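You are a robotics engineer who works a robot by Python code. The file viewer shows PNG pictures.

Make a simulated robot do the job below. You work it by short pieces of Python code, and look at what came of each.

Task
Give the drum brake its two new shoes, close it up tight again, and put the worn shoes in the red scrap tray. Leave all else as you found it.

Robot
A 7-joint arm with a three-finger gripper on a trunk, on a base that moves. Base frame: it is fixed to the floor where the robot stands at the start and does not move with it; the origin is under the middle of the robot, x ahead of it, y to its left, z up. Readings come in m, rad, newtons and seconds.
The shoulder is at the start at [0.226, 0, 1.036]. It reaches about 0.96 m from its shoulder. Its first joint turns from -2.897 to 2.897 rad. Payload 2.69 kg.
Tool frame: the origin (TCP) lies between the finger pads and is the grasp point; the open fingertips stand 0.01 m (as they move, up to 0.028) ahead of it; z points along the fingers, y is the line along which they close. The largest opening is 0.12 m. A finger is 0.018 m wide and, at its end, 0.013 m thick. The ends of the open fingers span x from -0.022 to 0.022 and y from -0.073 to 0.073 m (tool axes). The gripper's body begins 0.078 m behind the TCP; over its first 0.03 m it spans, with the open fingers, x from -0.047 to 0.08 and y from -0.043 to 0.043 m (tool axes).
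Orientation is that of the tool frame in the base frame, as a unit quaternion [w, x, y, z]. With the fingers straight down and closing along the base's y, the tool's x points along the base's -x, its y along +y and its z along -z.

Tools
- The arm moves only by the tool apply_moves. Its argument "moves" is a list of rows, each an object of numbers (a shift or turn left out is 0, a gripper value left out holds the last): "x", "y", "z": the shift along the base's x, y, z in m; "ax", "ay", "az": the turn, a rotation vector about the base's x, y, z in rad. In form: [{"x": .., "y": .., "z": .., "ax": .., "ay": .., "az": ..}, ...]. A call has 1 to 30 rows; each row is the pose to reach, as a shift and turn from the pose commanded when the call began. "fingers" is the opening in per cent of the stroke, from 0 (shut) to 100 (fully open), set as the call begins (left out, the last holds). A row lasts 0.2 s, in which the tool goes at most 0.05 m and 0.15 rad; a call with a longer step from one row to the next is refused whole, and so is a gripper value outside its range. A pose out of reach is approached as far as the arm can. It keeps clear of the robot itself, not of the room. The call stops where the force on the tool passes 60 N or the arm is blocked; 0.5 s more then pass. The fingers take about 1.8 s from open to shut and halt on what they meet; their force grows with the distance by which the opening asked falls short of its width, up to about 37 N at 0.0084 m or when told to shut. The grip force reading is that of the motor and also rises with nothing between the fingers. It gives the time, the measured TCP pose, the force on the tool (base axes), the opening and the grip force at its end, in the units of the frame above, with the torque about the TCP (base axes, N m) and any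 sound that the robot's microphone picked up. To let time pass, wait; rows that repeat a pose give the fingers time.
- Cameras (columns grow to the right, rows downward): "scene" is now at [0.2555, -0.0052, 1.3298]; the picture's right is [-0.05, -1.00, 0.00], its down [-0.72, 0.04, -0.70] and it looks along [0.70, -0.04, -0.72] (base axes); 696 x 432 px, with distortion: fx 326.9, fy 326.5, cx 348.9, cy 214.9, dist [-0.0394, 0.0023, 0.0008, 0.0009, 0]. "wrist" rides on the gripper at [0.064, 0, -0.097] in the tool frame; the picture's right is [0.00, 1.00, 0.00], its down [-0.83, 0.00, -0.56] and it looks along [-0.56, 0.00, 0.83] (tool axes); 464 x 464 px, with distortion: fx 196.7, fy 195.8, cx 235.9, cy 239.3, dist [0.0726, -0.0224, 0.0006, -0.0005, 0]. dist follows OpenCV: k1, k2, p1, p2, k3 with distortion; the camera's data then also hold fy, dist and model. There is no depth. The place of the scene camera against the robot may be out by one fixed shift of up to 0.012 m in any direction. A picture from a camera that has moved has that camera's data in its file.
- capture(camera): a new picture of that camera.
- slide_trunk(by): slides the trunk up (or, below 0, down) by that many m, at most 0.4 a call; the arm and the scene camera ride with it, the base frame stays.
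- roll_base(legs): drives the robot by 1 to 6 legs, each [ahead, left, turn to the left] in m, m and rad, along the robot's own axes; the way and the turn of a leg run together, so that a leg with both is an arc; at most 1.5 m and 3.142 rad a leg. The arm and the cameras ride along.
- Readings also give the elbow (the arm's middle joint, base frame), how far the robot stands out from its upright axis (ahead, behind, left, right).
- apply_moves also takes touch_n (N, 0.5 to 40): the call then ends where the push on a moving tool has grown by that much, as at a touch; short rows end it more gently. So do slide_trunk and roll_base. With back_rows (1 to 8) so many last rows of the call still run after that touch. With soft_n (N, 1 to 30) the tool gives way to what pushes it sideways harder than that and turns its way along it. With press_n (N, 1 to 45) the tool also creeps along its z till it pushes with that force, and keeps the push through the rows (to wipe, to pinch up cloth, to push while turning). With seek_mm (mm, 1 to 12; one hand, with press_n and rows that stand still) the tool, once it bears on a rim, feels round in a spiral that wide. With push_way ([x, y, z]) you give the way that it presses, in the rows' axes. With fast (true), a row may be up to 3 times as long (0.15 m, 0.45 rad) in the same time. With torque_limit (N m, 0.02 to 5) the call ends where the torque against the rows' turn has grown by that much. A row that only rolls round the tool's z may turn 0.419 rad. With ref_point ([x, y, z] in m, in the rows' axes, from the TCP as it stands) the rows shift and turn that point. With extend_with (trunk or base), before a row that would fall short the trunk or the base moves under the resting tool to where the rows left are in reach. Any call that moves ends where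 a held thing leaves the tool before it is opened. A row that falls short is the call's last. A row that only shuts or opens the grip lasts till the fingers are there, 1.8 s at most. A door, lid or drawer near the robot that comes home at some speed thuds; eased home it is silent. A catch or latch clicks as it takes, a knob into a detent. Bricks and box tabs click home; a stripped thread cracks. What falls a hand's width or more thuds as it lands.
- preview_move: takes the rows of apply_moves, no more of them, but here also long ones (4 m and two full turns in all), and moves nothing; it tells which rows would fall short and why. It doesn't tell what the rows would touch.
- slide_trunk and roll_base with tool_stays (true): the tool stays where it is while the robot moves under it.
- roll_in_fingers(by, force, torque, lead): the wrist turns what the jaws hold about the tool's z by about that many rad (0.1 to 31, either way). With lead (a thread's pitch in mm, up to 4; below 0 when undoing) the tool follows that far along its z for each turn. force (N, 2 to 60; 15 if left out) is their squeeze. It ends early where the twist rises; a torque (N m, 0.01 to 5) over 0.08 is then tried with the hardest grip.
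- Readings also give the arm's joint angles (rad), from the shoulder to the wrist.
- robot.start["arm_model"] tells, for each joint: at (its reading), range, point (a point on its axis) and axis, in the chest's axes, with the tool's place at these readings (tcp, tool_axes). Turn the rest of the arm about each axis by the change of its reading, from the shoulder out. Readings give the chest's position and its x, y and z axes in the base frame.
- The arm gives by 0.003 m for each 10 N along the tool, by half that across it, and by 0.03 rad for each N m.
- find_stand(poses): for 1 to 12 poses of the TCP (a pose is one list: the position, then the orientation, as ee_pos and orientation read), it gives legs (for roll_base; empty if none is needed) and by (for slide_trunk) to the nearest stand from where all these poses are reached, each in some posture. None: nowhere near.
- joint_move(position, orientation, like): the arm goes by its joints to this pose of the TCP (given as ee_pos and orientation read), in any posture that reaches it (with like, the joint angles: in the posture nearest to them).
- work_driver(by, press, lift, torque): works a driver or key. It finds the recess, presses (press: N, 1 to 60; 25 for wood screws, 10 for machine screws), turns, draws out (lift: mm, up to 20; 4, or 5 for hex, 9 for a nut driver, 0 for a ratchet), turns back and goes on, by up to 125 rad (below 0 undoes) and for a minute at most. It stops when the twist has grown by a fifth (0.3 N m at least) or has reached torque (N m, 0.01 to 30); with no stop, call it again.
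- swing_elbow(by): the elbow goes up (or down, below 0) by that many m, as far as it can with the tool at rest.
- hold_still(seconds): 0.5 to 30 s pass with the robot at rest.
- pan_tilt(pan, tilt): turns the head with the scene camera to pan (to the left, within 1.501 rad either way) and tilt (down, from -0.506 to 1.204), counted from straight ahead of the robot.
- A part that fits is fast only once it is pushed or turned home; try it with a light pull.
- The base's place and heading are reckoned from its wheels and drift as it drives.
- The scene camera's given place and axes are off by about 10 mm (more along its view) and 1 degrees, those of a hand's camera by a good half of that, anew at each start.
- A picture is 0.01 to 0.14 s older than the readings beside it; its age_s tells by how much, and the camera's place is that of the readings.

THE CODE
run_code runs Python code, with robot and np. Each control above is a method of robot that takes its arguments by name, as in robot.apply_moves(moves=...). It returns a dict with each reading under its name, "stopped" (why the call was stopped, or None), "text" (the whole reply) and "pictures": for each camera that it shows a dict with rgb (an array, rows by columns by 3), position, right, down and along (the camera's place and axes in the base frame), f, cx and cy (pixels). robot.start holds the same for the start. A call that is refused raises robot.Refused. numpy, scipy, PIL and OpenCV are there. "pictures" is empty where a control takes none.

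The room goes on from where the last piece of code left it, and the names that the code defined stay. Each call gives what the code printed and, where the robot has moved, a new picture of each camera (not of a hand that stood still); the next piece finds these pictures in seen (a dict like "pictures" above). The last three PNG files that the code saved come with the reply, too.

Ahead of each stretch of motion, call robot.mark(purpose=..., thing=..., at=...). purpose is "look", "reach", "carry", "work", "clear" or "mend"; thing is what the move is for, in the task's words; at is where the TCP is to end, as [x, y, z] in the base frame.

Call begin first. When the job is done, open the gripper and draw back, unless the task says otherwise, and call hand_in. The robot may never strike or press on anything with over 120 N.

Request:
begin()

```text
The code runs in /workdir/runs/start0.
time: 0.0
ee_pos: [0.5131, 0.3206, 1.0571]
orientation: [0.0, 0.0, 1.0, 0.0]
contact_force: [-0.2, -1.0, 0.3]
moment: [0.03, -0.04, 0.0]
finger_gap: 0.12
gripper_force: 0.2
joint angles: [-1.758, 1.789, 1.056, 1.806, -1.934, -2.002, -0.187]
elbow: [0.1932, 0.347, 1.1287]
trunk travel left (down, up): [-0.613, 0.0]
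robot x, y, heading: [0.0006, -0.0008, 0.001]
stands out: [0.561, 0.306, 0.414, 0.306]
chest position: [0.126, 0.0005, 1.0355]
chest axes: [[1.0, 0.0, 0.0], [0.0, 1.0, 0.0], [0.0, 0.0, 1.0]]
head pan, tilt: [-0.052, 0.799]
at 0 s; pictures: scene, wrist
```

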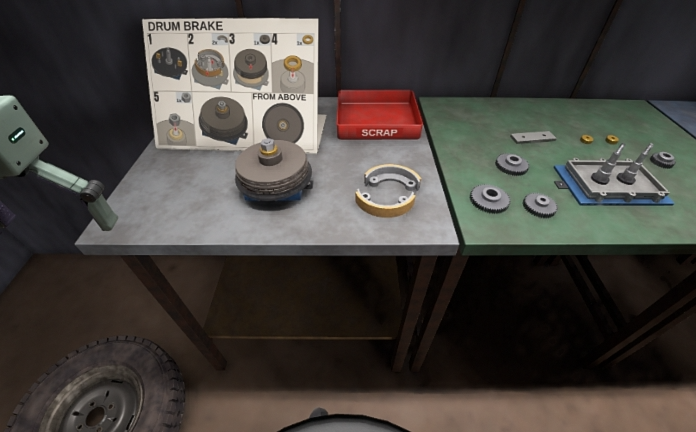

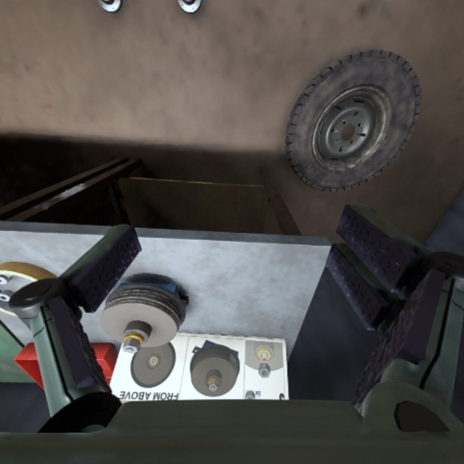

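```python
import cv2
from PIL import Image
print(robot.start.keys())
print(robot.start['text'])
print(robot.start['arm_model'])
P=robot.start['pictures']
for k,v in P.items():
    print(k,{a:b for a,b in v.items() if a!='rgb'})
def crop(p,x0,y0,x1,y1,s,name):
    im=p['rgb'] if isinstance(p,dict) else p
    c=im[y0:y1,x0:x1]
    c=cv2.resize(c,None,fx=s,fy=s,interpolation=cv2.INTER_CUBIC)
    Image.fromarray(c).save(name)
crop(P['scene'],135,10,335,160,6,'a.png')
crop(P['scene'],220,80,440,230,6,'b.png')
crop(P['wrist'],0,250,300,410,4,'c.png')
```

```text
dict_keys(['stopped', 'text', 'time', 'ee_pos', 'orientation', 'contact_force', 'moment', 'finger_gap', 'gripper_force', 'joint angles', 'elbow', 'trunk travel left (down, up)', 'robot x, y, heading', 'stands out', 'chest position', 'chest axes', 'head pan, tilt', 'pictures', 'arm_model'])
time: 0.0
ee_pos: [0.5131, 0.3206, 1.0571]
orientation: [0.0, 0.0, 1.0, 0.0]
contact_force: [-0.2, -1.0, 0.3]
moment: [0.03, -0.04, 0.0]
finger_gap: 0.12
gripper_force: 0.2
joint angles: [-1.758, 1.789, 1.056, 1.806, -1.934, -2.002, -0.187]
elbow: [0.1932, 0.347, 1.1287]
trunk travel left (down, up): [-0.613, 0.0]
robot x, y, heading: [0.0006, -0.0008, 0.001]
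stands out: [0.561, 0.306, 0.414, 0.306]
chest position: [0.126, 0.0005, 1.0355]
chest axes: [[1.0, 0.0, 0.0], [0.0, 1.0, 0.0], [0.0, 0.0, 1.0]]
head pan, tilt: [-0.052, 0.799]
{'at': [-1.75702, 1.78809, 1.05592, 1.80676, -1.93295, -2.00102, -0.1871], 'range': [[-2.86234, 2.86234], [-1.15192, 2.16421], [-2.56563, 2.56563], [0.03491, 2.56563], [-2.86234, 2.86234], [-2.00713, 2.00713], [-3.00197, 3.00197]], 'point': [[0.1, 0.0, 0.1], [0.1, 0.0, 0.0], [0.0805, 0.1036, 0.0233], [0.0658, 0.3475, 0.0946], [0.1697, 0.3614, 0.154], [0.3883, 0.3199, 0.2561], [0.3883, 0.3199, 0.1861]], 'axis': [[0.0, 0.0, -1.0], [0.9827, 0.1851, 0.0], [-0.1808, 0.9596, 0.2157], [0.4492, 0.2756, -0.8499], [0.893, -0.1692, 0.4171], [-0.1861, -0.9825, -0.0001], [0.0, 0.0001, -1.0]], 'slides': [False, False, False, False, False, False, False], 'tcp': [0.3883, 0.32, 0.0207], 'tool_axes': [[-1.0, 0.0, 0.0], [0.0, 1.0, 0.0001], [0.0, 0.0001, -1.0]]}
scene {'position': array([ 0.2555, -0.0052,  1.3298]), 'right': array([-0.0528, -0.9986,  0.    ]), 'down': array([-0.7153,  0.0378, -0.6977]), 'along': array([ 0.6968, -0.0368, -0.7163]), 'f': 326.9, 'cx': 348.9, 'cy': 214.9, 'fy': 326.5, 'dist': array([-0.0394,  0.0023,  0.0008,  0.0009,  0.    ]), 'model': 'radial', 'age_s': 0.022}
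wrist {'position': array([0.451 , 0.3199, 1.1534]), 'right': array([-3.9e-03,  1.0e+00, -9.0e-04]), 'down': array([0.8314, 0.0038, 0.5556]), 'along': array([ 0.5556,  0.0015, -0.8314]), 'f': 196.7, 'cx': 235.9, 'cy': 239.3, 'fy': 195.8, 'dist': array([ 0.0726, -0.0224,  0.0006, -0.0005,  0.    ]), 'model': 'radial', 'age_s': 0.013}
at 0 s; pictures: a.png, b.png, c.png
```

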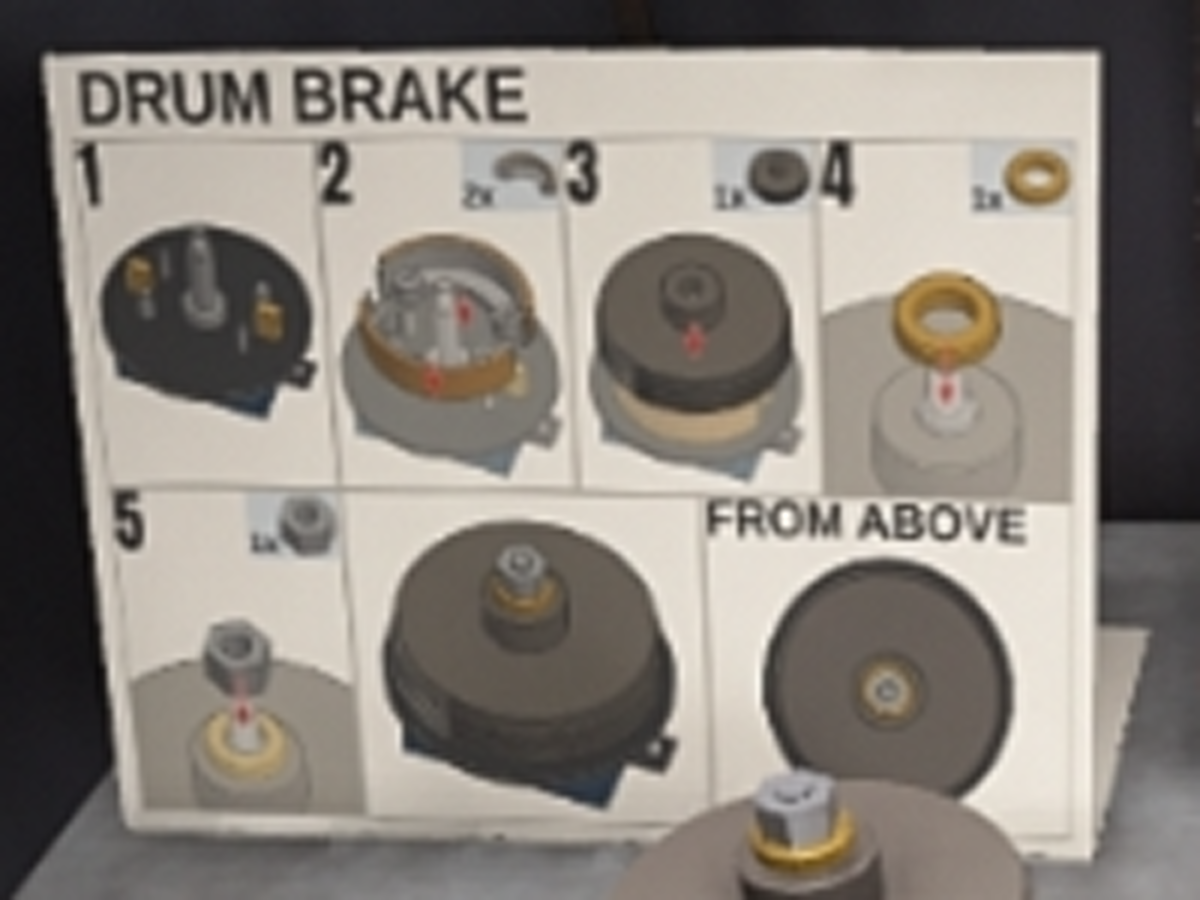

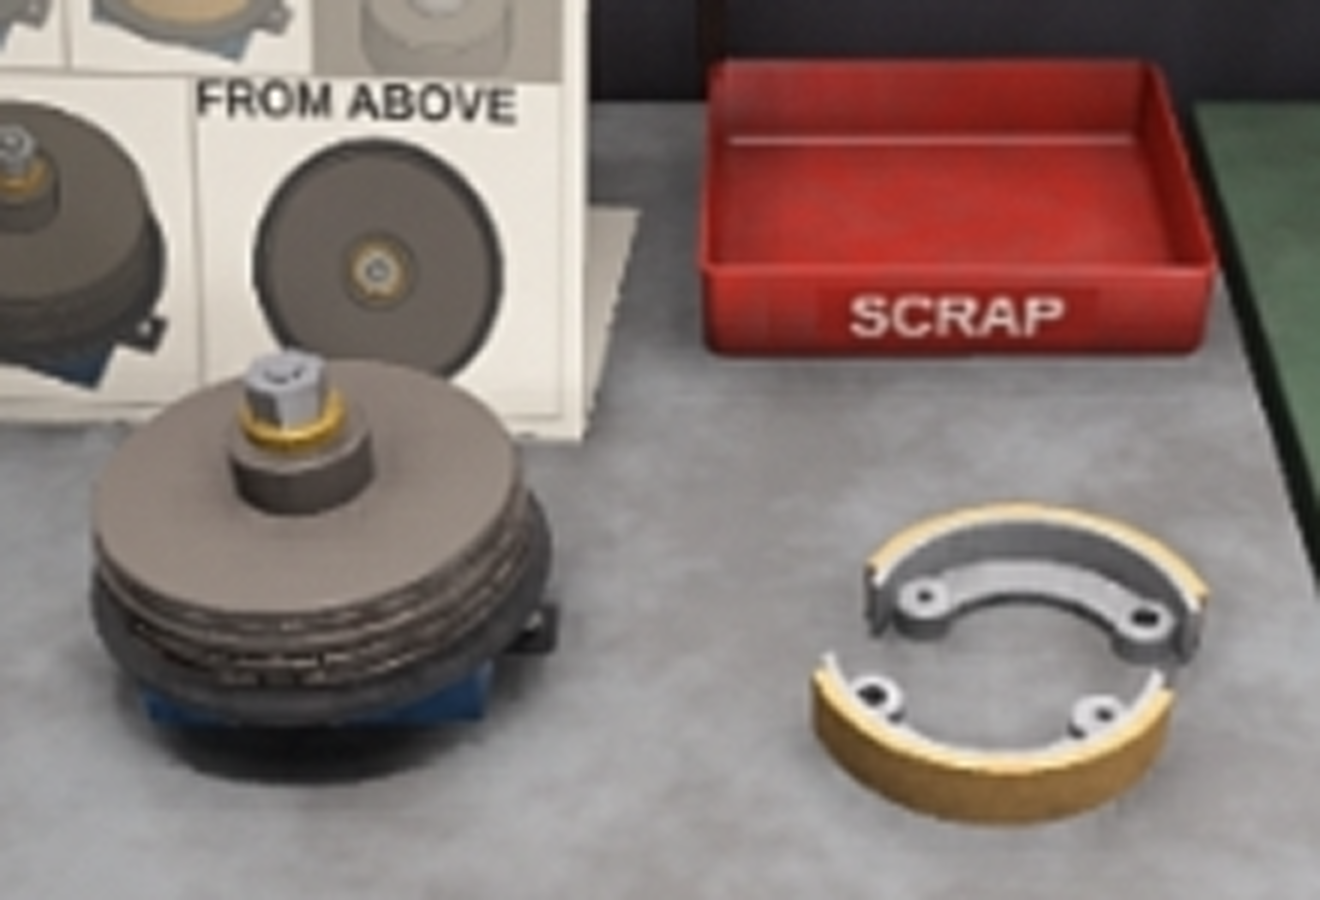

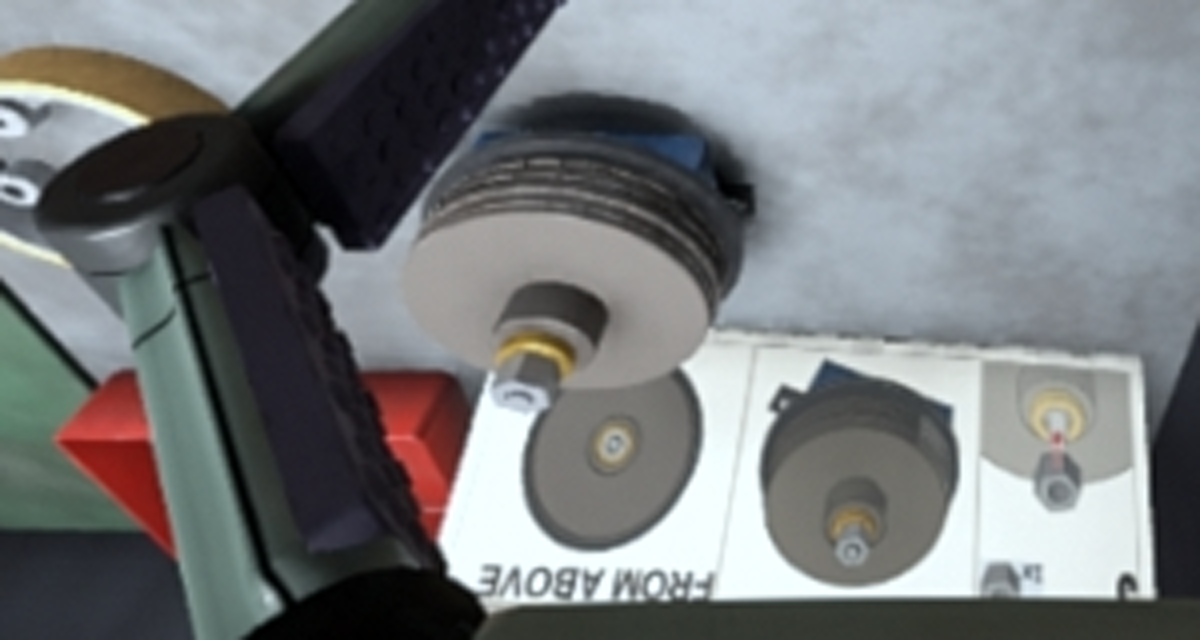

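```python
from scipy.spatial.transform import Rotation as Rot
def Kd(p):
    return np.array([[p['f'],0,p['cx']],[0,p['fy'],p['cy']],[0,0,1.]]),np.array(p['dist'],float)
def Rc(p): return np.stack([p['right'],p['down'],p['along']],1)
def ray(p,u,v):
    K,d=Kd(p)
    n=cv2.undistortPointsIter(np.array([[[u,v]]],float),K,d,None,None,(3,100,1e-9))[0,0]
    r=Rc(p)@np.array([n[0],n[1],1]); return np.array(p['position']),r/np.linalg.norm(r)
def proj(p,X):
    X=np.atleast_2d(np.array(X,float)); K,d=Kd(p)
    Xc=(X-p['position'])@Rc(p)
    return cv2.projectPoints(Xc,np.zeros(3),np.zeros(3),K,d)[0][:,0]
def onz(p,u,v,z):
    o,r=ray(p,u,v); return o+r*(z-o[2])/r[2]
def tri(*obs):
    A=np.zeros((3,3));b=np.zeros(3);rs=[]
    for p,u,v in obs:
        o,r=ray(p,u,v);M=np.eye(3)-np.outer(r,r);A+=M;b+=M@o;rs.append((o,M))
    X=np.linalg.solve(A,b)
    return X,[float(np.linalg.norm(M@(X-o))) for o,M in rs]
np.set_printoptions(precision=4,suppress=True)
S0=P['scene'];W0=P['wrist']
def cs(x0,y0,s): return lambda u,v:(x0+(u+.5)/s-.5,y0+(v+.5)/s-.5)
b=cs(220,80,6);c=cs(0,250,4);a=cs(135,10,6)
print('nut',tri((S0,*b(287,372)),(W0,*c(520,397))))
print('card bl',tri((S0,*a(127,828)),(W0,*c(1142,357))))
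print('from above',tri((S0,*a(887,690)),(W0,*c(613,443))))
print('table corner',tri((S0,75,245),(W0,331,245)))
crop(W0,280,200,380,300,8,'a.png'); crop(S0,50,200,150,300,8,'b.png')
```

```text
nut (array([0.8252, 0.1288, 0.9603]), [0.0036630495628752965, 0.0036630495628754444])
card bl (array([0.9865, 0.4576, 0.8512]), [0.004005207562321064, 0.004005207562321185])
from above (array([0.9773, 0.1195, 0.9092]), [0.004273088259978424, 0.0042730882599782815])
table corner (array([0.6575, 0.4901, 0.8629]), [0.0007454820826044881, 0.000745482082604561])
at 0 s; pictures: a.png, b.png
```

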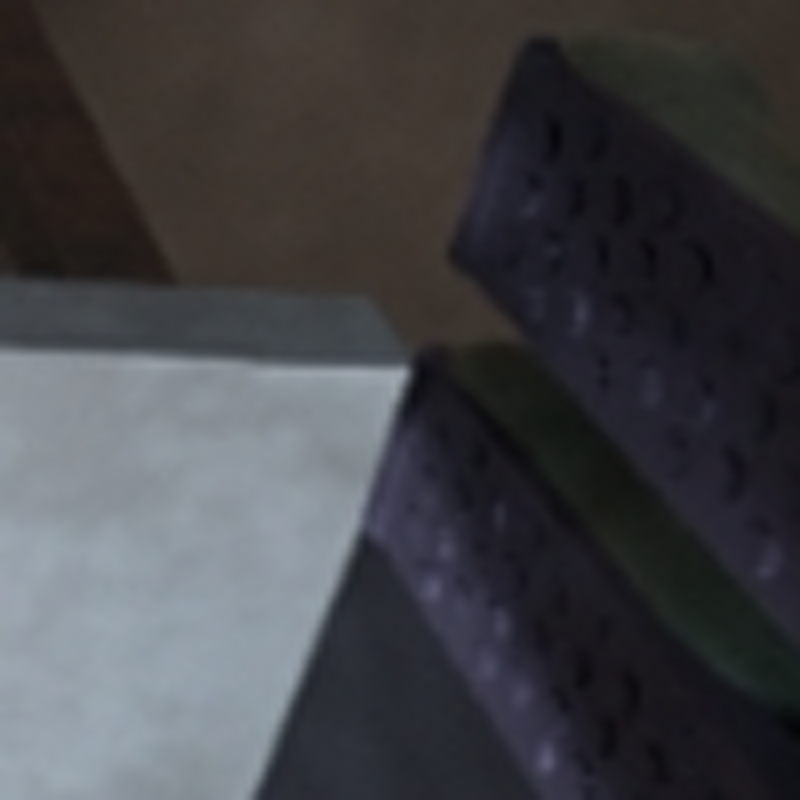

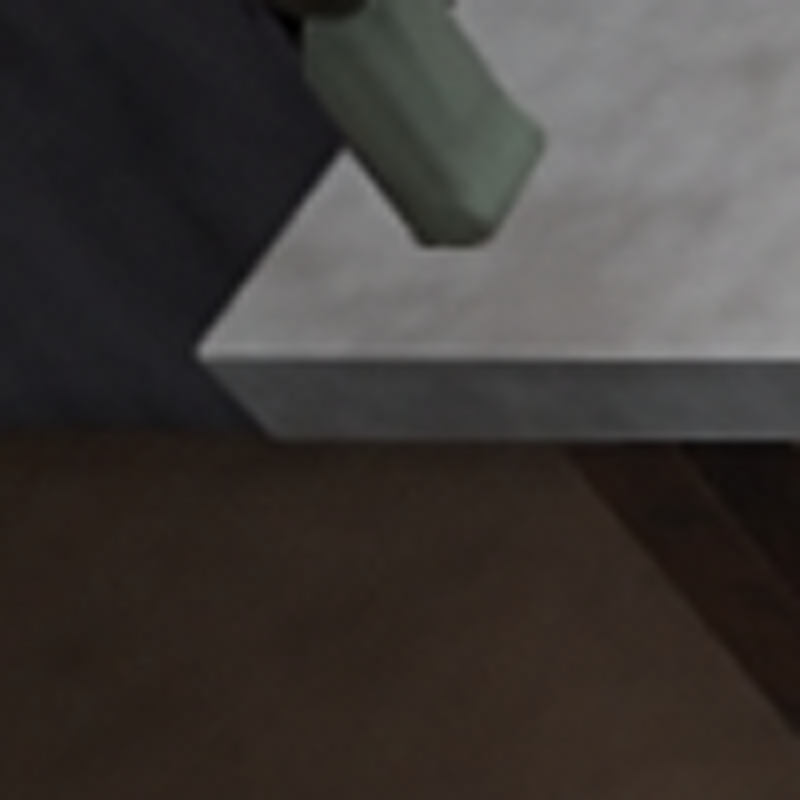

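```python
zt=0.85
for n,(u,v) in dict(tFL=(75,244),tFR=(459,245),tBR=(418,97),card_br=a(1090,862),card_bl=a(127,828),tray_fl=b(708,355),tray_fr=b(1200,355),
   shN_mid=b(995,822),shF_L=b(925,632),shF_R=b(1143,655),blueFL=b(152,725),blueFR=b(485,722)).items():
    print(n,onz(S0,u,v,zt))
for n,(u,v) in dict(dL=b(93,505),dR=b(522,470),dN=b(290,612),dF=b(320,360)).items():
    print(n,onz(S0,u,v,0.915))
for n,(u,v) in dict(fl=b(700,270),fr=b(1218,270),bl=b(712,60),br=b(1160,62)).items():
    print(n,onz(S0,u,v,0.895))
def Rtool(yaw):  # fingers down, turned by yaw about base z
    return Rot.from_euler('z',yaw)*Rot.from_quat([0,1,0,0])
def quat(R):
    x,y,z,w=R.as_quat(); return [w,x,y,z]
poses=[[0.825,0.129,0.95]+quat(Rtool(0)),[0.825,0.129,1.08]+quat(Rtool(0)),[1.04,-0.13,0.95]+quat(Rtool(0)),[1.04,-0.13,0.88]+quat(Rtool(1.57)),[0.72,-0.1,0.87]+quat(Rtool(1.57)),[0.85,-0.1,0.87]+quat(Rtool(1.57)),[0.8,0.35,0.9]+quat(Rtool(0))]
for p in poses:
    print(p[:3],robot.find_stand(poses=[p])['text'])
print(robot.find_stand(poses=poses))
```

```text
tFL [0.6721 0.5053 0.85  ]
tFR [ 0.6321 -0.2331  0.85  ]
tBR [ 1.2368 -0.2781  0.85  ]
card_br [0.9433 0.0408 0.85  ]
card_bl [0.9956 0.4629 0.85  ]
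tray_fl [ 1.0067 -0.0147  0.85  ]
tray_fr [ 0.9957 -0.2329  0.85  ]
shN_mid [ 0.7135 -0.104   0.85  ]
shF_L [ 0.8135 -0.0907  0.85  ]
shF_R [ 0.7963 -0.1701  0.85  ]
blueFL [0.7777 0.1914 0.85  ]
blueFR [0.7727 0.0718 0.85  ]
dL [0.8222 0.2051 0.915 ]
dR [0.8341 0.055  0.915 ]
dN [0.7593 0.1284 0.915 ]
dF [0.9101 0.1353 0.915 ]
fl [ 1.0023 -0.0122  0.895 ]
fr [ 0.9913 -0.2328  0.895 ]
bl [ 1.2046 -0.0232  0.895 ]
br [ 1.1915 -0.2466  0.895 ]
[0.825, 0.129, 0.95] legs: [[0.075, 0.0, 0.0]]
by: 0.0
[0.825, 0.129, 1.08] legs: [[0.15, 0.0, 0.0]]
by: 0.0
[1.04, -0.13, 0.95] legs: [[0.3, 0.0, 0.0]]
by: 0.0
[1.04, -0.13, 0.88] legs: [[0.3, 0.0, 0.0]]
by: 0.0
[0.72, -0.1, 0.87] legs: []
by: 0.0
[0.85, -0.1, 0.87] legs: [[0.075, 0.0, 0.0]]
by: 0.0
[0.8, 0.35, 0.9] legs: [[0.075, 0.075, 0.0]]
by: 0.0
{'stopped': None, 'text': 'legs: [[0.3, 0.0, 0.0]]\nby: -0.1', 'legs': [[0.3, 0.0, 0.0]], 'by': -0.1, 'pictures': {}}
at 0 s; pictures: scene, wrist
```

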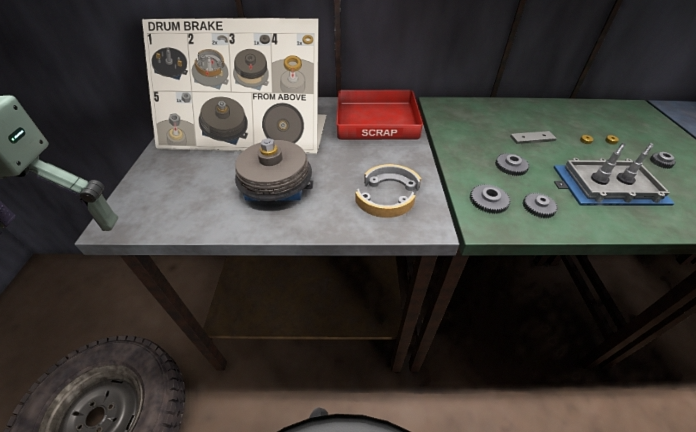

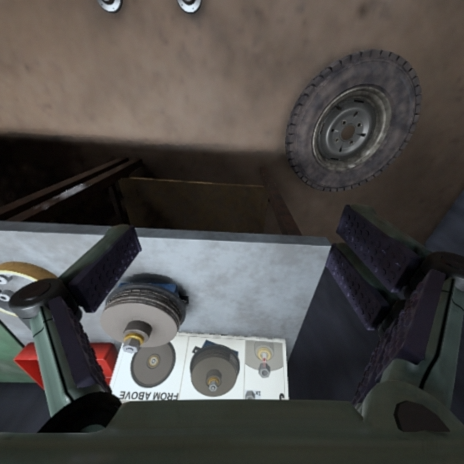

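```python
from scipy.optimize import least_squares
AM=robot.start['arm_model']
q_at=np.array(AM['at']);rng=np.array(AM['range']);pts=np.array(AM['point']);axs=np.array(AM['axis']);axs/=np.linalg.norm(axs,axis=1)[:,None]
def fk(q,full=False):
    R=np.eye(3);t=np.zeros(3);js=[]
    for i in range(7):
        js.append(R@pts[i]+t)
        Ri=Rot.from_rotvec(axs[i]*(q[i]-q_at[i])).as_matrix()
        t=R@(pts[i]-Ri@pts[i])+t;R=R@Ri
    p=R@np.array(AM['tcp'])+t;Rt=R@np.array(AM['tool_axes']).T
    return (p,Rt,js) if full else (p,Rt)
print(fk(np.zeros(7),True))
def ik(p,R,q0,w=0.01,mid=0.0):
    def f(q):
        a_,b_=fk(q)
        return np.r_[a_-p,0.3*Rot.from_matrix(b_@R.T).as_rotvec(),w*0.1*(q-q0),mid*((q-rng.mean(1))/(np.ptp(rng,axis=1)/2))**5]
    r=least_squares(f,np.clip(q0,rng[:,0]+1e-3,rng[:,1]-1e-3),bounds=(rng[:,0],rng[:,1]))
    return r.x,np.linalg.norm(r.fun[:6])
for bx,by in [(0.22,0),(0.3,0),(0.3,-0.08)]:
    ch=np.array([0.126+bx,by,1.0355]);print('base',bx,by)
    for p in [[0.825,0.129,0.95],[0.825,0.129,1.04],[0.825,0.129,1.08],[1.06,-0.1,0.95],[1.1,-0.12,0.88],[0.72,-0.1,0.87],[0.72,-0.1,1.0],[0.85,-0.1,0.87],[0.8,0.35,0.9],[0.8,0.35,1.04],[0.72,0.03,0.87]]:
        q,e=ik(np.array(p)-ch,Rtool(0).as_matrix(),q_at,mid=0.001)
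        print(p,q.round(2),round(e,4),(fk(q,True)[2][3]+ch).round(2))
```

```text
(array([ 0.1001, -0.0001, -0.9555]), array([[-1.    , -0.0001,  0.0001],
       [-0.0001,  1.    , -0.    ],
       [-0.0001, -0.    , -1.    ]]), [array([0.1, 0. , 0.1]), array([0.1, 0. , 0. ]), array([ 0.1  , -0.   , -0.108]), array([ 0.1353, -0.    , -0.36  ]), array([ 0.1001, -0.0001, -0.4752]), array([ 0.1001, -0.0001, -0.7201]), array([ 0.1001, -0.0002, -0.7901])])
base 0.22 0
[0.825, 0.129, 0.95] [-1.41  1.81  1.29  2.07 -1.92 -1.69 -0.72] 0.0 [0.53 0.34 1.13]
[0.825, 0.129, 1.04] [-1.4   1.93  1.15  1.93 -2.07 -1.8  -0.67] 0.0 [0.53 0.32 1.18]
[0.825, 0.129, 1.08] [-1.39  1.99  1.1   1.85 -2.12 -1.86 -0.65] 0.0 [0.54 0.31 1.2 ]
[1.06, -0.1, 0.95] [-0.44  1.79  1.47  1.17 -1.74 -1.75 -0.75] 0.0 [0.78 0.12 1.12]
[1.1, -0.12, 0.88] [-0.31  1.67  1.5   0.97 -1.62 -1.68 -0.67] 0.0 [0.8  0.07 1.07]
[0.72, -0.1, 0.87] [-0.92  1.76  1.38  2.48 -1.83 -1.54 -1.57] 0.0 [0.69 0.26 1.11]
[0.72, -0.1, 1.0] [-0.98  1.97  1.06  2.32 -2.2  -1.64 -1.46] 0.0 [0.65 0.25 1.19]
[0.85, -0.1, 0.87] [-0.82  1.71  1.46  2.09 -1.75 -1.6  -1.29] 0.0 [0.72 0.24 1.09]
[0.8, 0.35, 0.9] [-1.68  1.7   1.42  1.78 -1.73 -1.69 -0.12] 0.0 [0.44 0.36 1.09]
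[0.8, 0.35, 1.04] [-1.64  1.91  1.26  1.6  -1.93 -1.85 -0.06] 0.0 [0.46 0.34 1.16]
[0.72, 0.03, 0.87] [-1.4   1.72  1.36  2.53 -1.83 -1.57 -1.15] 0.0 [0.54 0.34 1.1 ]
base 0.3 0
[0.825, 0.129, 0.95] [-1.62  1.81  1.2   2.3  -2.   -1.68 -0.75] 0.0 [0.54 0.35 1.13]
[0.825, 0.129, 1.04] [-1.61  1.93  1.03  2.15 -2.18 -1.79 -0.7 ] 0.0 [0.54 0.33 1.18]
[0.825, 0.129, 1.08] [-1.61  1.98  0.97  2.07 -2.24 -1.84 -0.68] 0.0 [0.54 0.32 1.2 ]
[1.06, -0.1, 0.95] [-0.62  1.81  1.43  1.55 -1.81 -1.71 -0.97] 0.0 [0.83 0.17 1.13]
[1.1, -0.12, 0.88] [-0.51  1.69  1.5   1.42 -1.67 -1.66 -0.92] 0.0 [0.86 0.14 1.08]
[0.72, -0.1, 0.87] [-0.86  1.8   1.33  2.57 -1.96 -1.53 -1.72] 0.0344 [0.78 0.24 1.12]
[0.72, -0.1, 1.0] [-1.05  2.01  0.89  2.49 -2.36 -1.57 -1.6 ] 0.0 [0.71 0.26 1.21]
[0.85, -0.1, 0.87] [-0.89  1.74  1.42  2.34 -1.79 -1.56 -1.46] 0.0 [0.78 0.25 1.1 ]
[0.8, 0.35, 0.9] [-1.91  1.69  1.39  1.97 -1.76 -1.69 -0.09] 0.0 [0.44 0.35 1.09]
[0.8, 0.35, 1.04] [-1.87  1.89  1.19  1.79 -1.99 -1.85 -0.04] 0.0 [0.46 0.33 1.16]
[0.72, 0.03, 0.87] [-1.47  1.72  1.3   2.57 -1.98 -1.62 -1.13] 0.0514 [0.6  0.35 1.1 ]
base 0.3 -0.08
[0.825, 0.129, 0.95] [-1.75  1.79  1.24  2.18 -1.94 -1.71 -0.5 ] 0.0 [0.5  0.27 1.12]
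[0.825, 0.129, 1.04] [-1.73  1.91  1.08  2.04 -2.11 -1.82 -0.46] 0.0 [0.5  0.25 1.17]
[0.825, 0.129, 1.08] [-1.72  1.96  1.03  1.96 -2.17 -1.87 -0.44] 0.0 [0.51 0.25 1.19]
[1.06, -0.1, 0.95] [-0.78  1.81  1.42  1.59 -1.81 -1.72 -0.84] 0.0 [0.8  0.14 1.13]
[1.1, -0.12, 0.88] [-0.67  1.68  1.49  1.47 -1.68 -1.66 -0.81] 0.0 [0.83 0.12 1.08]
[0.72, -0.1, 0.87] [-1.22  1.75  1.3   2.57 -1.99 -1.59 -1.37] 0.0524 [0.68 0.24 1.11]
[0.72, -0.1, 1.0] [-1.43  1.96  0.82  2.54 -2.4  -1.61 -1.29] 0.0 [0.6  0.24 1.19]
[0.85, -0.1, 0.87] [-1.15  1.72  1.4   2.38 -1.8  -1.58 -1.25] 0.0 [0.7  0.23 1.1 ]
[0.8, 0.35, 0.9] [-1.88  1.69  1.42  1.73 -1.71 -1.7   0.13] 0.0 [0.45 0.27 1.08]
[0.8, 0.35, 1.04] [-1.83  1.9   1.27  1.55 -1.91 -1.86  0.18] 0.0 [0.47 0.25 1.16]
[0.72, 0.03, 0.87] [-1.82  1.68  1.31  2.57 -1.91 -1.64 -0.77] 0.0308 [0.47 0.27 1.08]
at 0 s; pictures: none, as the robot has not moved
```

```python
LOG=[]
def keep(r,name):
    LOG.append((name,r)); return r
keep(robot.start,'start')
robot.mark(purpose='reach',thing='drum brake nut',at=[0.713,0.27,1.057])
r=keep(robot.roll_base(legs=[[0.2,-0.05,0]]),'base')
print(r['text'],r['pictures'].keys())
```

```text
time: 1.9
ee_pos: [0.7182, 0.2668, 1.0561]
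orientation: [0.0, 0.001, 1.0, -0.001]
contact_force: [0.1, -0.4, 0.8]
moment: [-0.03, -0.02, 0.01]
finger_gap: 0.12
gripper_force: 0.0
joint angles: [-1.758, 1.789, 1.056, 1.806, -1.934, -2.0, -0.187]
elbow: [0.3957, 0.2961, 1.1323]
trunk travel left (down, up): [-0.613, 0.0]
robot x, y, heading: [0.2051, -0.0515, -0.003]
stands out: [0.561, 0.306, 0.414, 0.306]
chest position: [0.3297, -0.0526, 1.0366]
chest axes: [[1.0, -0.0028, -0.0003], [0.0028, 1.0, 0.0001], [0.0003, -0.0001, 1.0]]
head pan, tilt: [-0.052, 0.799] dict_keys([])
at 2 s; pictures: scene, wrist
```

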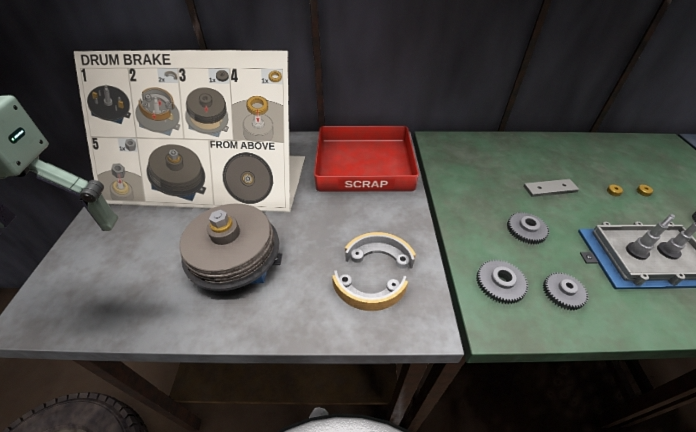

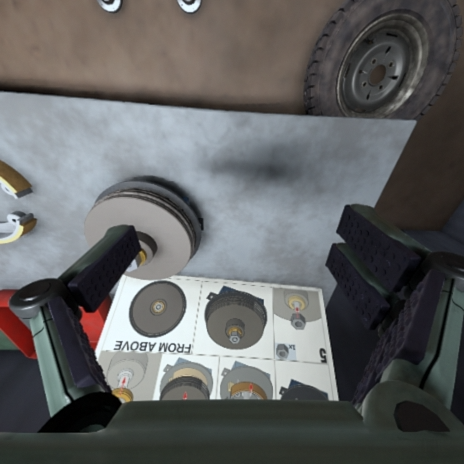

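```python
S1=seen['scene'];W1=seen['wrist'];R1=r
crop(S1,70,45,295,215,6,'a.png')
crop(S1,170,190,300,300,9,'b.png')
crop(S1,320,220,430,320,10,'c.png')
print({k:v for k,v in S1.items() if k!='rgb'});print({k:v for k,v in W1.items() if k!='rgb'})
```

```text
{'position': array([ 0.4591, -0.058 ,  1.3297]), 'right': array([-0.0556, -0.9985, -0.0001]), 'down': array([-0.7155,  0.0399, -0.6975]), 'along': array([ 0.6964, -0.0387, -0.7166]), 'f': 326.9, 'cx': 348.9, 'cy': 214.9, 'fy': 326.5, 'dist': array([-0.0394,  0.0023,  0.0008,  0.0009,  0.    ]), 'model': 'radial', 'age_s': 0.018}
{'position': array([0.6554, 0.2658, 1.1548]), 'right': array([ 0.0013,  1.    , -0.0002]), 'down': array([ 0.8318, -0.001 ,  0.5551]), 'along': array([ 0.5551, -0.0009, -0.8318]), 'f': 196.7, 'cx': 235.9, 'cy': 239.3, 'fy': 195.8, 'dist': array([ 0.0726, -0.0224,  0.0006, -0.0005,  0.    ]), 'model': 'radial', 'age_s': 0.041}
at 2 s; pictures: a.png, b.png, c.png
```

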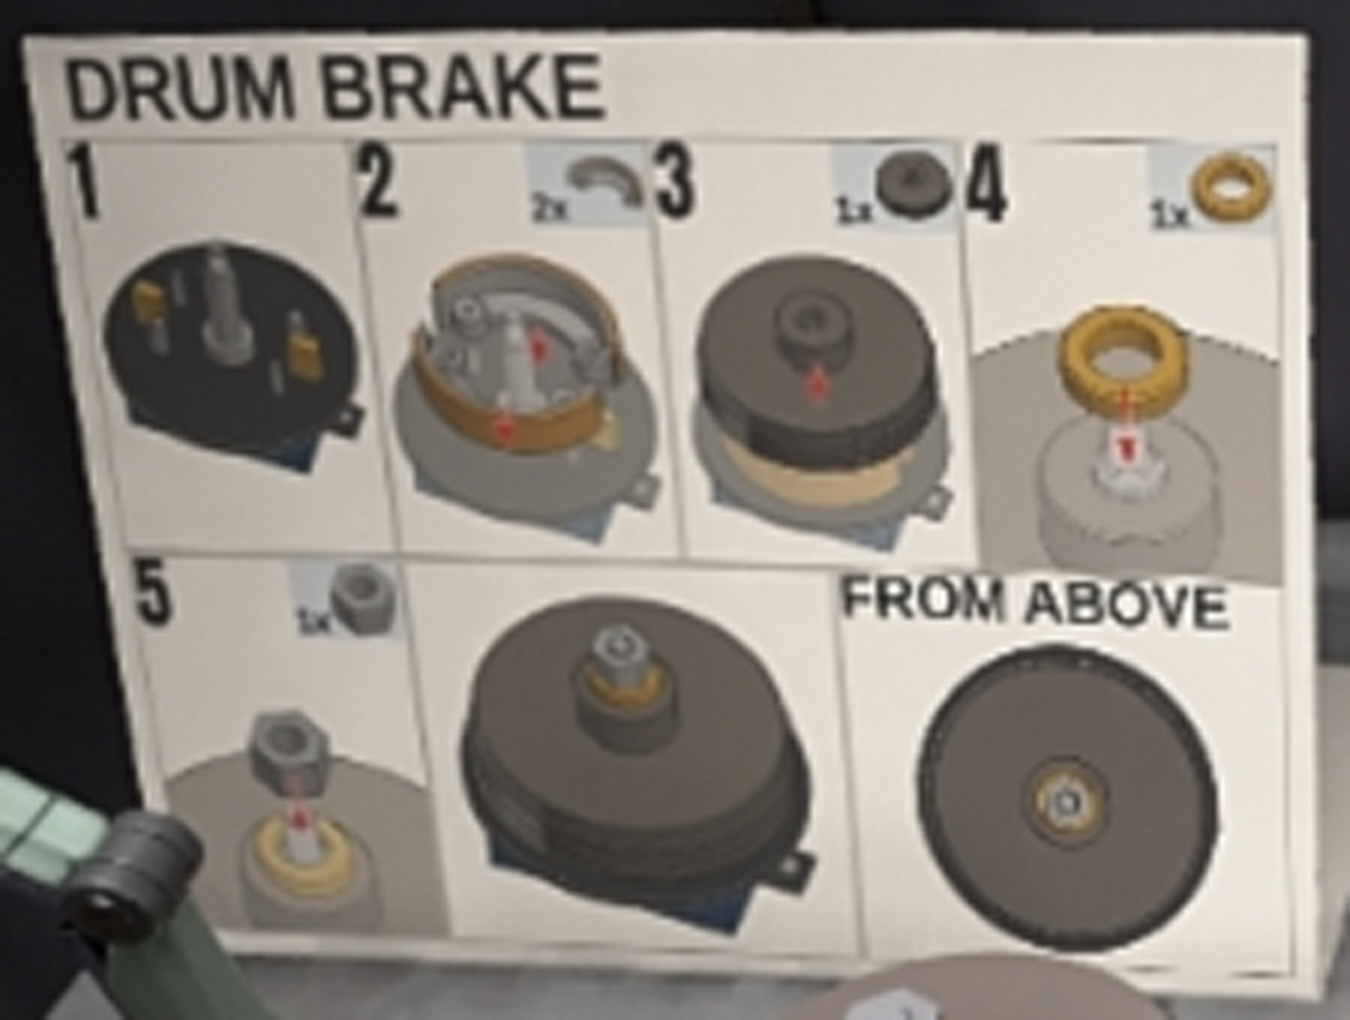

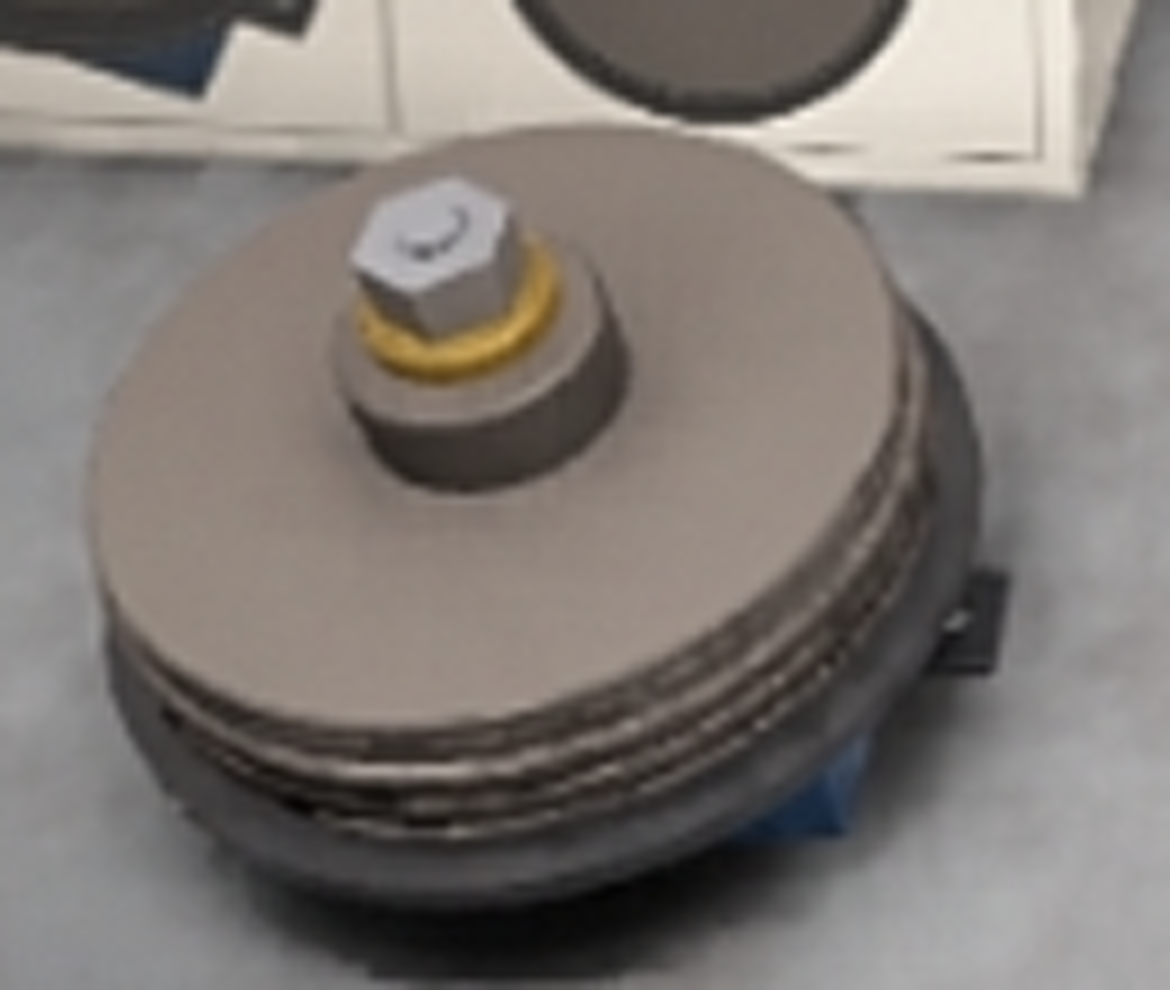

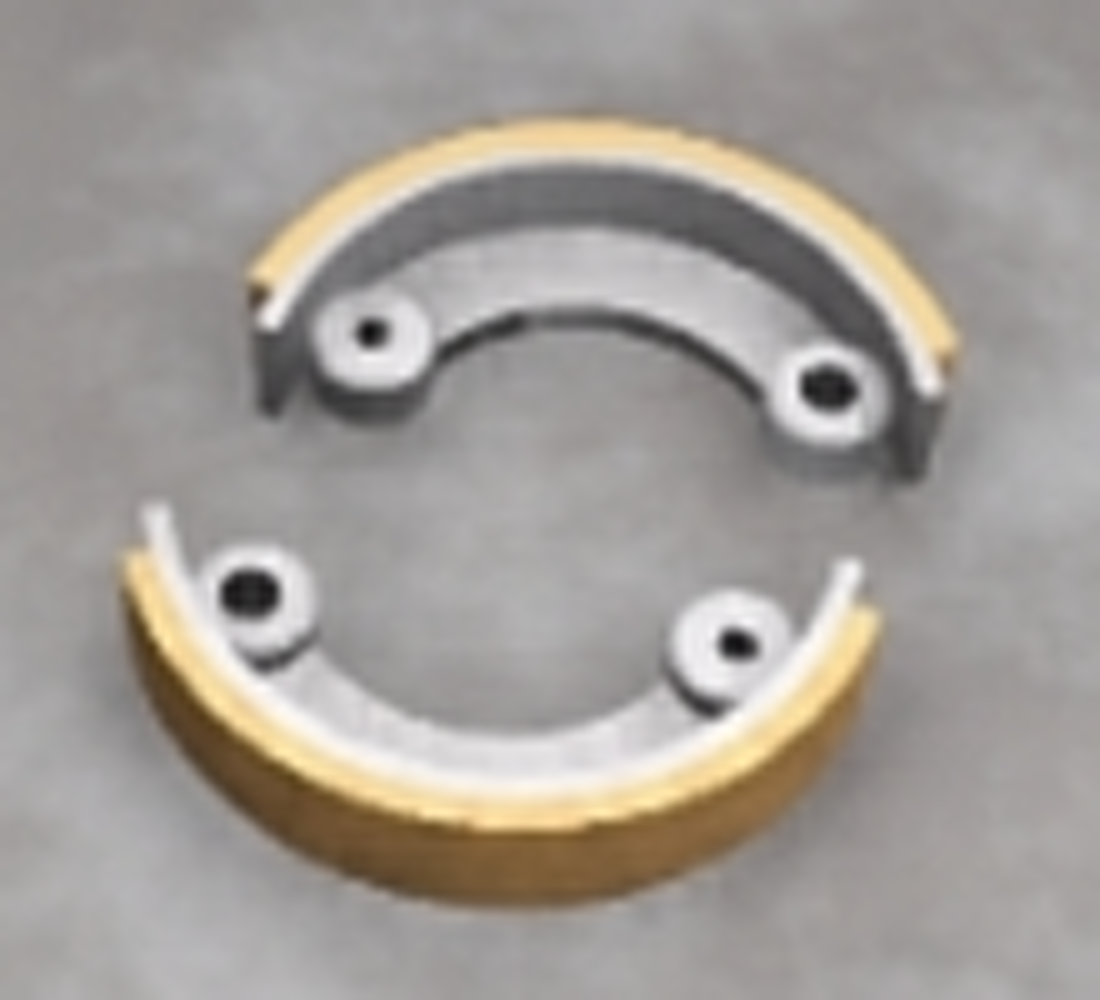

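```python
b1=cs(170,190,9);a1=cs(70,45,6);c1=cs(320,220,10)
print('nut',tri((S0,*b(287,372)),(S1,*b1(432,233))))
print('nut',tri((S0,*b(287,372)),(S1,*b1(432,233)),(W0,*c(520,397))))
print('fa',tri((S0,*a(887,690)),(S1,*a1(1067,802))),tri((W0,*c(613,443)),(W1,158.5,306.5)))
print('corner',tri((W0,331,245.3),(W1,417,120.5)),tri((S0,459,245),(S1,464,354)))
print('card tr',tri((S0,*a(1102,50)),(S1,*a1(1308,35))),'tl',tri((S0,*a(42,52)),(S1,*a1(23,35))),'br',tri((S0,*a(1090,862)),(S1,*a1(1322,998))))
hexp=[(352,258),(383,198),(460,175),(513,208),(485,268),(408,292)]
H=np.array([onz(S1,*b1(*p),0.955) for p in hexp]);cH=H.mean(0);print(cH)
for h in H: print(np.linalg.norm(h-cH),np.degrees(np.arctan2(*(h-cH)[1::-1]))%60)
```

```text
nut (array([0.8244, 0.1283, 0.9648]), [0.0004017789214897798, 0.00040177892148971726])
nut (array([0.8262, 0.129 , 0.9605]), [0.0028897245490227016, 0.0015883706418147463, 0.004455331650267895])
fa (array([0.9831, 0.1199, 0.9099]), [0.0011814112897009735, 0.0011814112897011251]) (array([0.9821, 0.1152, 0.9024]), [0.0009714439117196455, 0.0009714439117195824])
corner (array([0.676 , 0.5063, 0.8371]), [0.0007754248244282029, 0.0007754248244279847]) (array([ 0.6341, -0.2355,  0.8473]), [0.0010907856032173757, 0.0010907856032174095])
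card tr (array([1.0941, 0.0202, 1.117 ]), [0.00106613379300192, 0.0010661337930019084]) tl (array([1.1511, 0.4473, 1.115 ]), [0.0008389251356771864, 0.0008389251356768334]) br (array([0.9499, 0.0401, 0.8447]), [0.0013416922674167374, 0.0013416922674166847])
[0.834  0.1326 0.955 ]
0.014371259832428372 52.71426971654634
0.014659126441128711 50.20379172183844
0.01465505483603531 53.931014495523065
0.014163510296795828 52.6131425648294
0.014572052523862346 49.9905059193612
0.014538948734632871 55.005689694613864
at 2 s; pictures: none, as the robot has not moved
```

```python
def Rof(r):
    w,x,y,z=r['orientation']; return Rot.from_quat([x,y,z,w])
def yaw_of(R): 
    m=R.as_matrix(); return np.arctan2(-m[0,1],m[1,1])
CMD=dict(p=np.array([0.7184,0.2665,1.0566]),R=Rtool(-0.0025))
def rows_for(way,step=0.035,astep=0.12,ease=True,blend=0.03):
    # way: list of (pos,Rot); corners are rounded
    Ps=[CMD['p']]+[np.array(w[0],float) for w in way];Rs=[CMD['R']]+[w[1] for w in way]
    N=200;PP=[];VV=[]
    vs=[np.zeros(3)]+[(R*CMD['R'].inv()).as_rotvec() for R in Rs[1:]]
    X=[np.r_[p-CMD['p'],v] for p,v in zip(Ps,vs)]
    path=[X[0]]
    for i in range(1,len(X)):
        if i<len(X)-1 and blend>0:
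            l0=np.linalg.norm((X[i]-X[i-1])[:3]);l1=np.linalg.norm((X[i+1]-X[i])[:3])
            A=X[i]+(X[i-1]-X[i])*min(.5,blend/max(l0,1e-6));B=X[i]+(X[i+1]-X[i])*min(.5,blend/max(l1,1e-6))
            for t in np.linspace(0,1,12): path.append((1-t)**2*A+2*t*(1-t)*X[i]+t*t*B)
        else: path.append(X[i])
    path=np.array(path);d=np.diff(path,axis=0)
    cost=np.maximum(np.linalg.norm(d[:,:3],axis=1)/step,np.linalg.norm(d[:,3:],axis=1)/astep)+1e-9
    s=np.r_[0,np.cumsum(cost)];n=max(1,int(np.ceil(s[-1]-1e-6)))
    wts=np.ones(n)
    if ease and n>=2: wts=np.r_[0.5,np.ones(n-1),0.5]
    tt=np.cumsum(wts)/wts.sum()*s[-1]
    out=np.stack([np.interp(tt,s,path[:,k]) for k in range(6)],1)
    return [dict(zip(['x','y','z','ax','ay','az'],map(float,o))) for o in out]
def brief(r):
    R=Rof(r);m=R.as_matrix()
    print('t',r['time'],'pos',r['ee_pos'],'yaw %.2f'%np.degrees(yaw_of(R)),'zax',m[:,2].round(3),'F',r['contact_force'],'M',r['moment'],'gap',r['finger_gap'],'gf',r['gripper_force'],'q',r['joint angles'],'trunk',r['trunk travel left (down, up)'],'stopped',r['stopped'])
    known=('time','ee_pos','orientation','contact_force','moment','finger_gap','gripper_force','joint angles','elbow','trunk travel','robot x','stands out','chest','head pan')
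    for l in r['text'].split('\n'):
        if not l.startswith(known): print('   >>',l)
def go(way,name='',step=0.035,astep=0.12,ease=True,blend=0.03,hold=0,**kw):
    way=[(w[0],Rtool(np.radians(w[1])) if np.isscalar(w[1]) else w[1]) for w in way]
    rows=rows_for(way,step,astep,ease,blend);rows+= [rows[-1]]*hold
    r=robot.apply_moves(moves=rows,**kw)
    if r['stopped'] or 'press_n' in kw or 'soft_n' in kw:
        CMD['p']=np.array(r['ee_pos']);CMD['R']=Rof(r)
    else:
        CMD['p']=np.array(way[-1][0],float);CMD['R']=way[-1][1]
    r['cmd']=(CMD['p'].copy(),CMD['R'])
    keep(r,name);brief(r);print('   meas-cmd',(np.array(r['ee_pos'])-CMD['p'])*1000)
    return r
robot.mark(purpose='reach',thing='drum brake nut',at=[0.826,0.128,1.02])
r2=go([([0.826,0.128,1.02],-7.6)],'over nut',fingers=40)
print(r2['pictures'].keys())
```

```text
t 3.9 pos [0.8286, 0.1299, 1.02] yaw -7.57 zax [ 0.002  0.002 -1.   ] F [-0.4, -0.9, -0.4] M [0.01, -0.03, 0.0] gap 0.0482 gf 0.2 q [-1.44, 1.909, 1.234, 1.855, -1.998, -1.775, -0.387] trunk [-0.613, 0.0] stopped None
   >> joints allow a turn about the tool's z of: [3.491, -0.349]
   meas-cmd [2.6 1.9 0. ]
dict_keys([])
at 4 s; pictures: scene, wrist
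```

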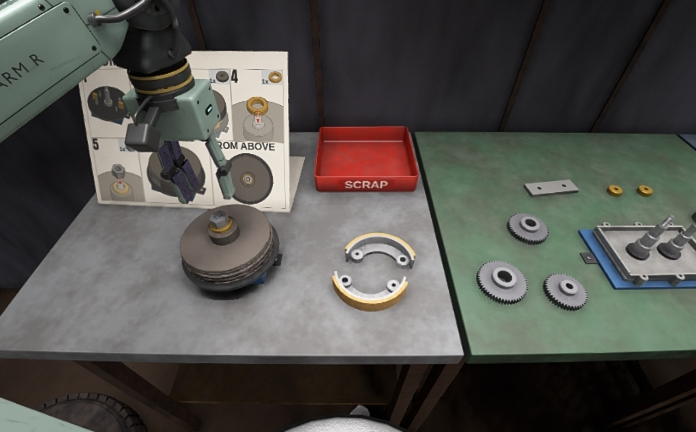

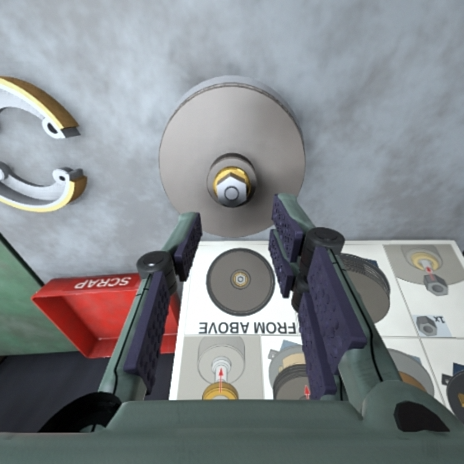

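```python
S2=seen['scene'];W2=seen['wrist']
crop(W2,150,120,320,300,6,'a.png')
crop(S2,130,120,270,260,8,'b.png')
crop(W2,200,145,264,215,14,'c.png')
print({k:v for k,v in W2.items() if k!='rgb'})
for az in [0.3,0.6,1.0,1.5,2.0,2.5,-1,-2,-3]:
    print(az,robot.preview_move(moves=[dict(az=az)])['text'])
for i in range(3):
    rr=robot.capture(camera='wrist');print(rr.keys(),rr.get('ee_pos'),rr['pictures']['wrist']['position'])
```

```text
{'position': array([0.7646, 0.1373, 1.1168]), 'right': array([0.1275, 0.9918, 0.0008]), 'down': array([ 0.8233, -0.1063,  0.5577]), 'along': array([ 0.5533, -0.0705, -0.8301]), 'f': 196.7, 'cx': 235.9, 'cy': 239.3, 'fy': 195.8, 'dist': array([ 0.0726, -0.0224,  0.0006, -0.0005,  0.    ]), 'model': 'radial', 'age_s': 0.02}
0.3 every row is in reach
0.6 every row is in reach
1.0 every row is in reach
1.5 every row is in reach
2.0 every row is in reach
2.5 every row is in reach
-1 every row is in reach
-2 every row is in reach
-3 every row is in reach
dict_keys(['stopped', 'text', 'taken', 'pictures']) None [0.7646 0.1373 1.1168]
dict_keys(['stopped', 'text', 'taken', 'pictures']) None [0.7646 0.1373 1.1168]
dict_keys(['stopped', 'text', 'taken', 'pictures']) None [0.7646 0.1373 1.1168]
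at 4 s; pictures: scene, wrist, a.png, b.png, c.png
```

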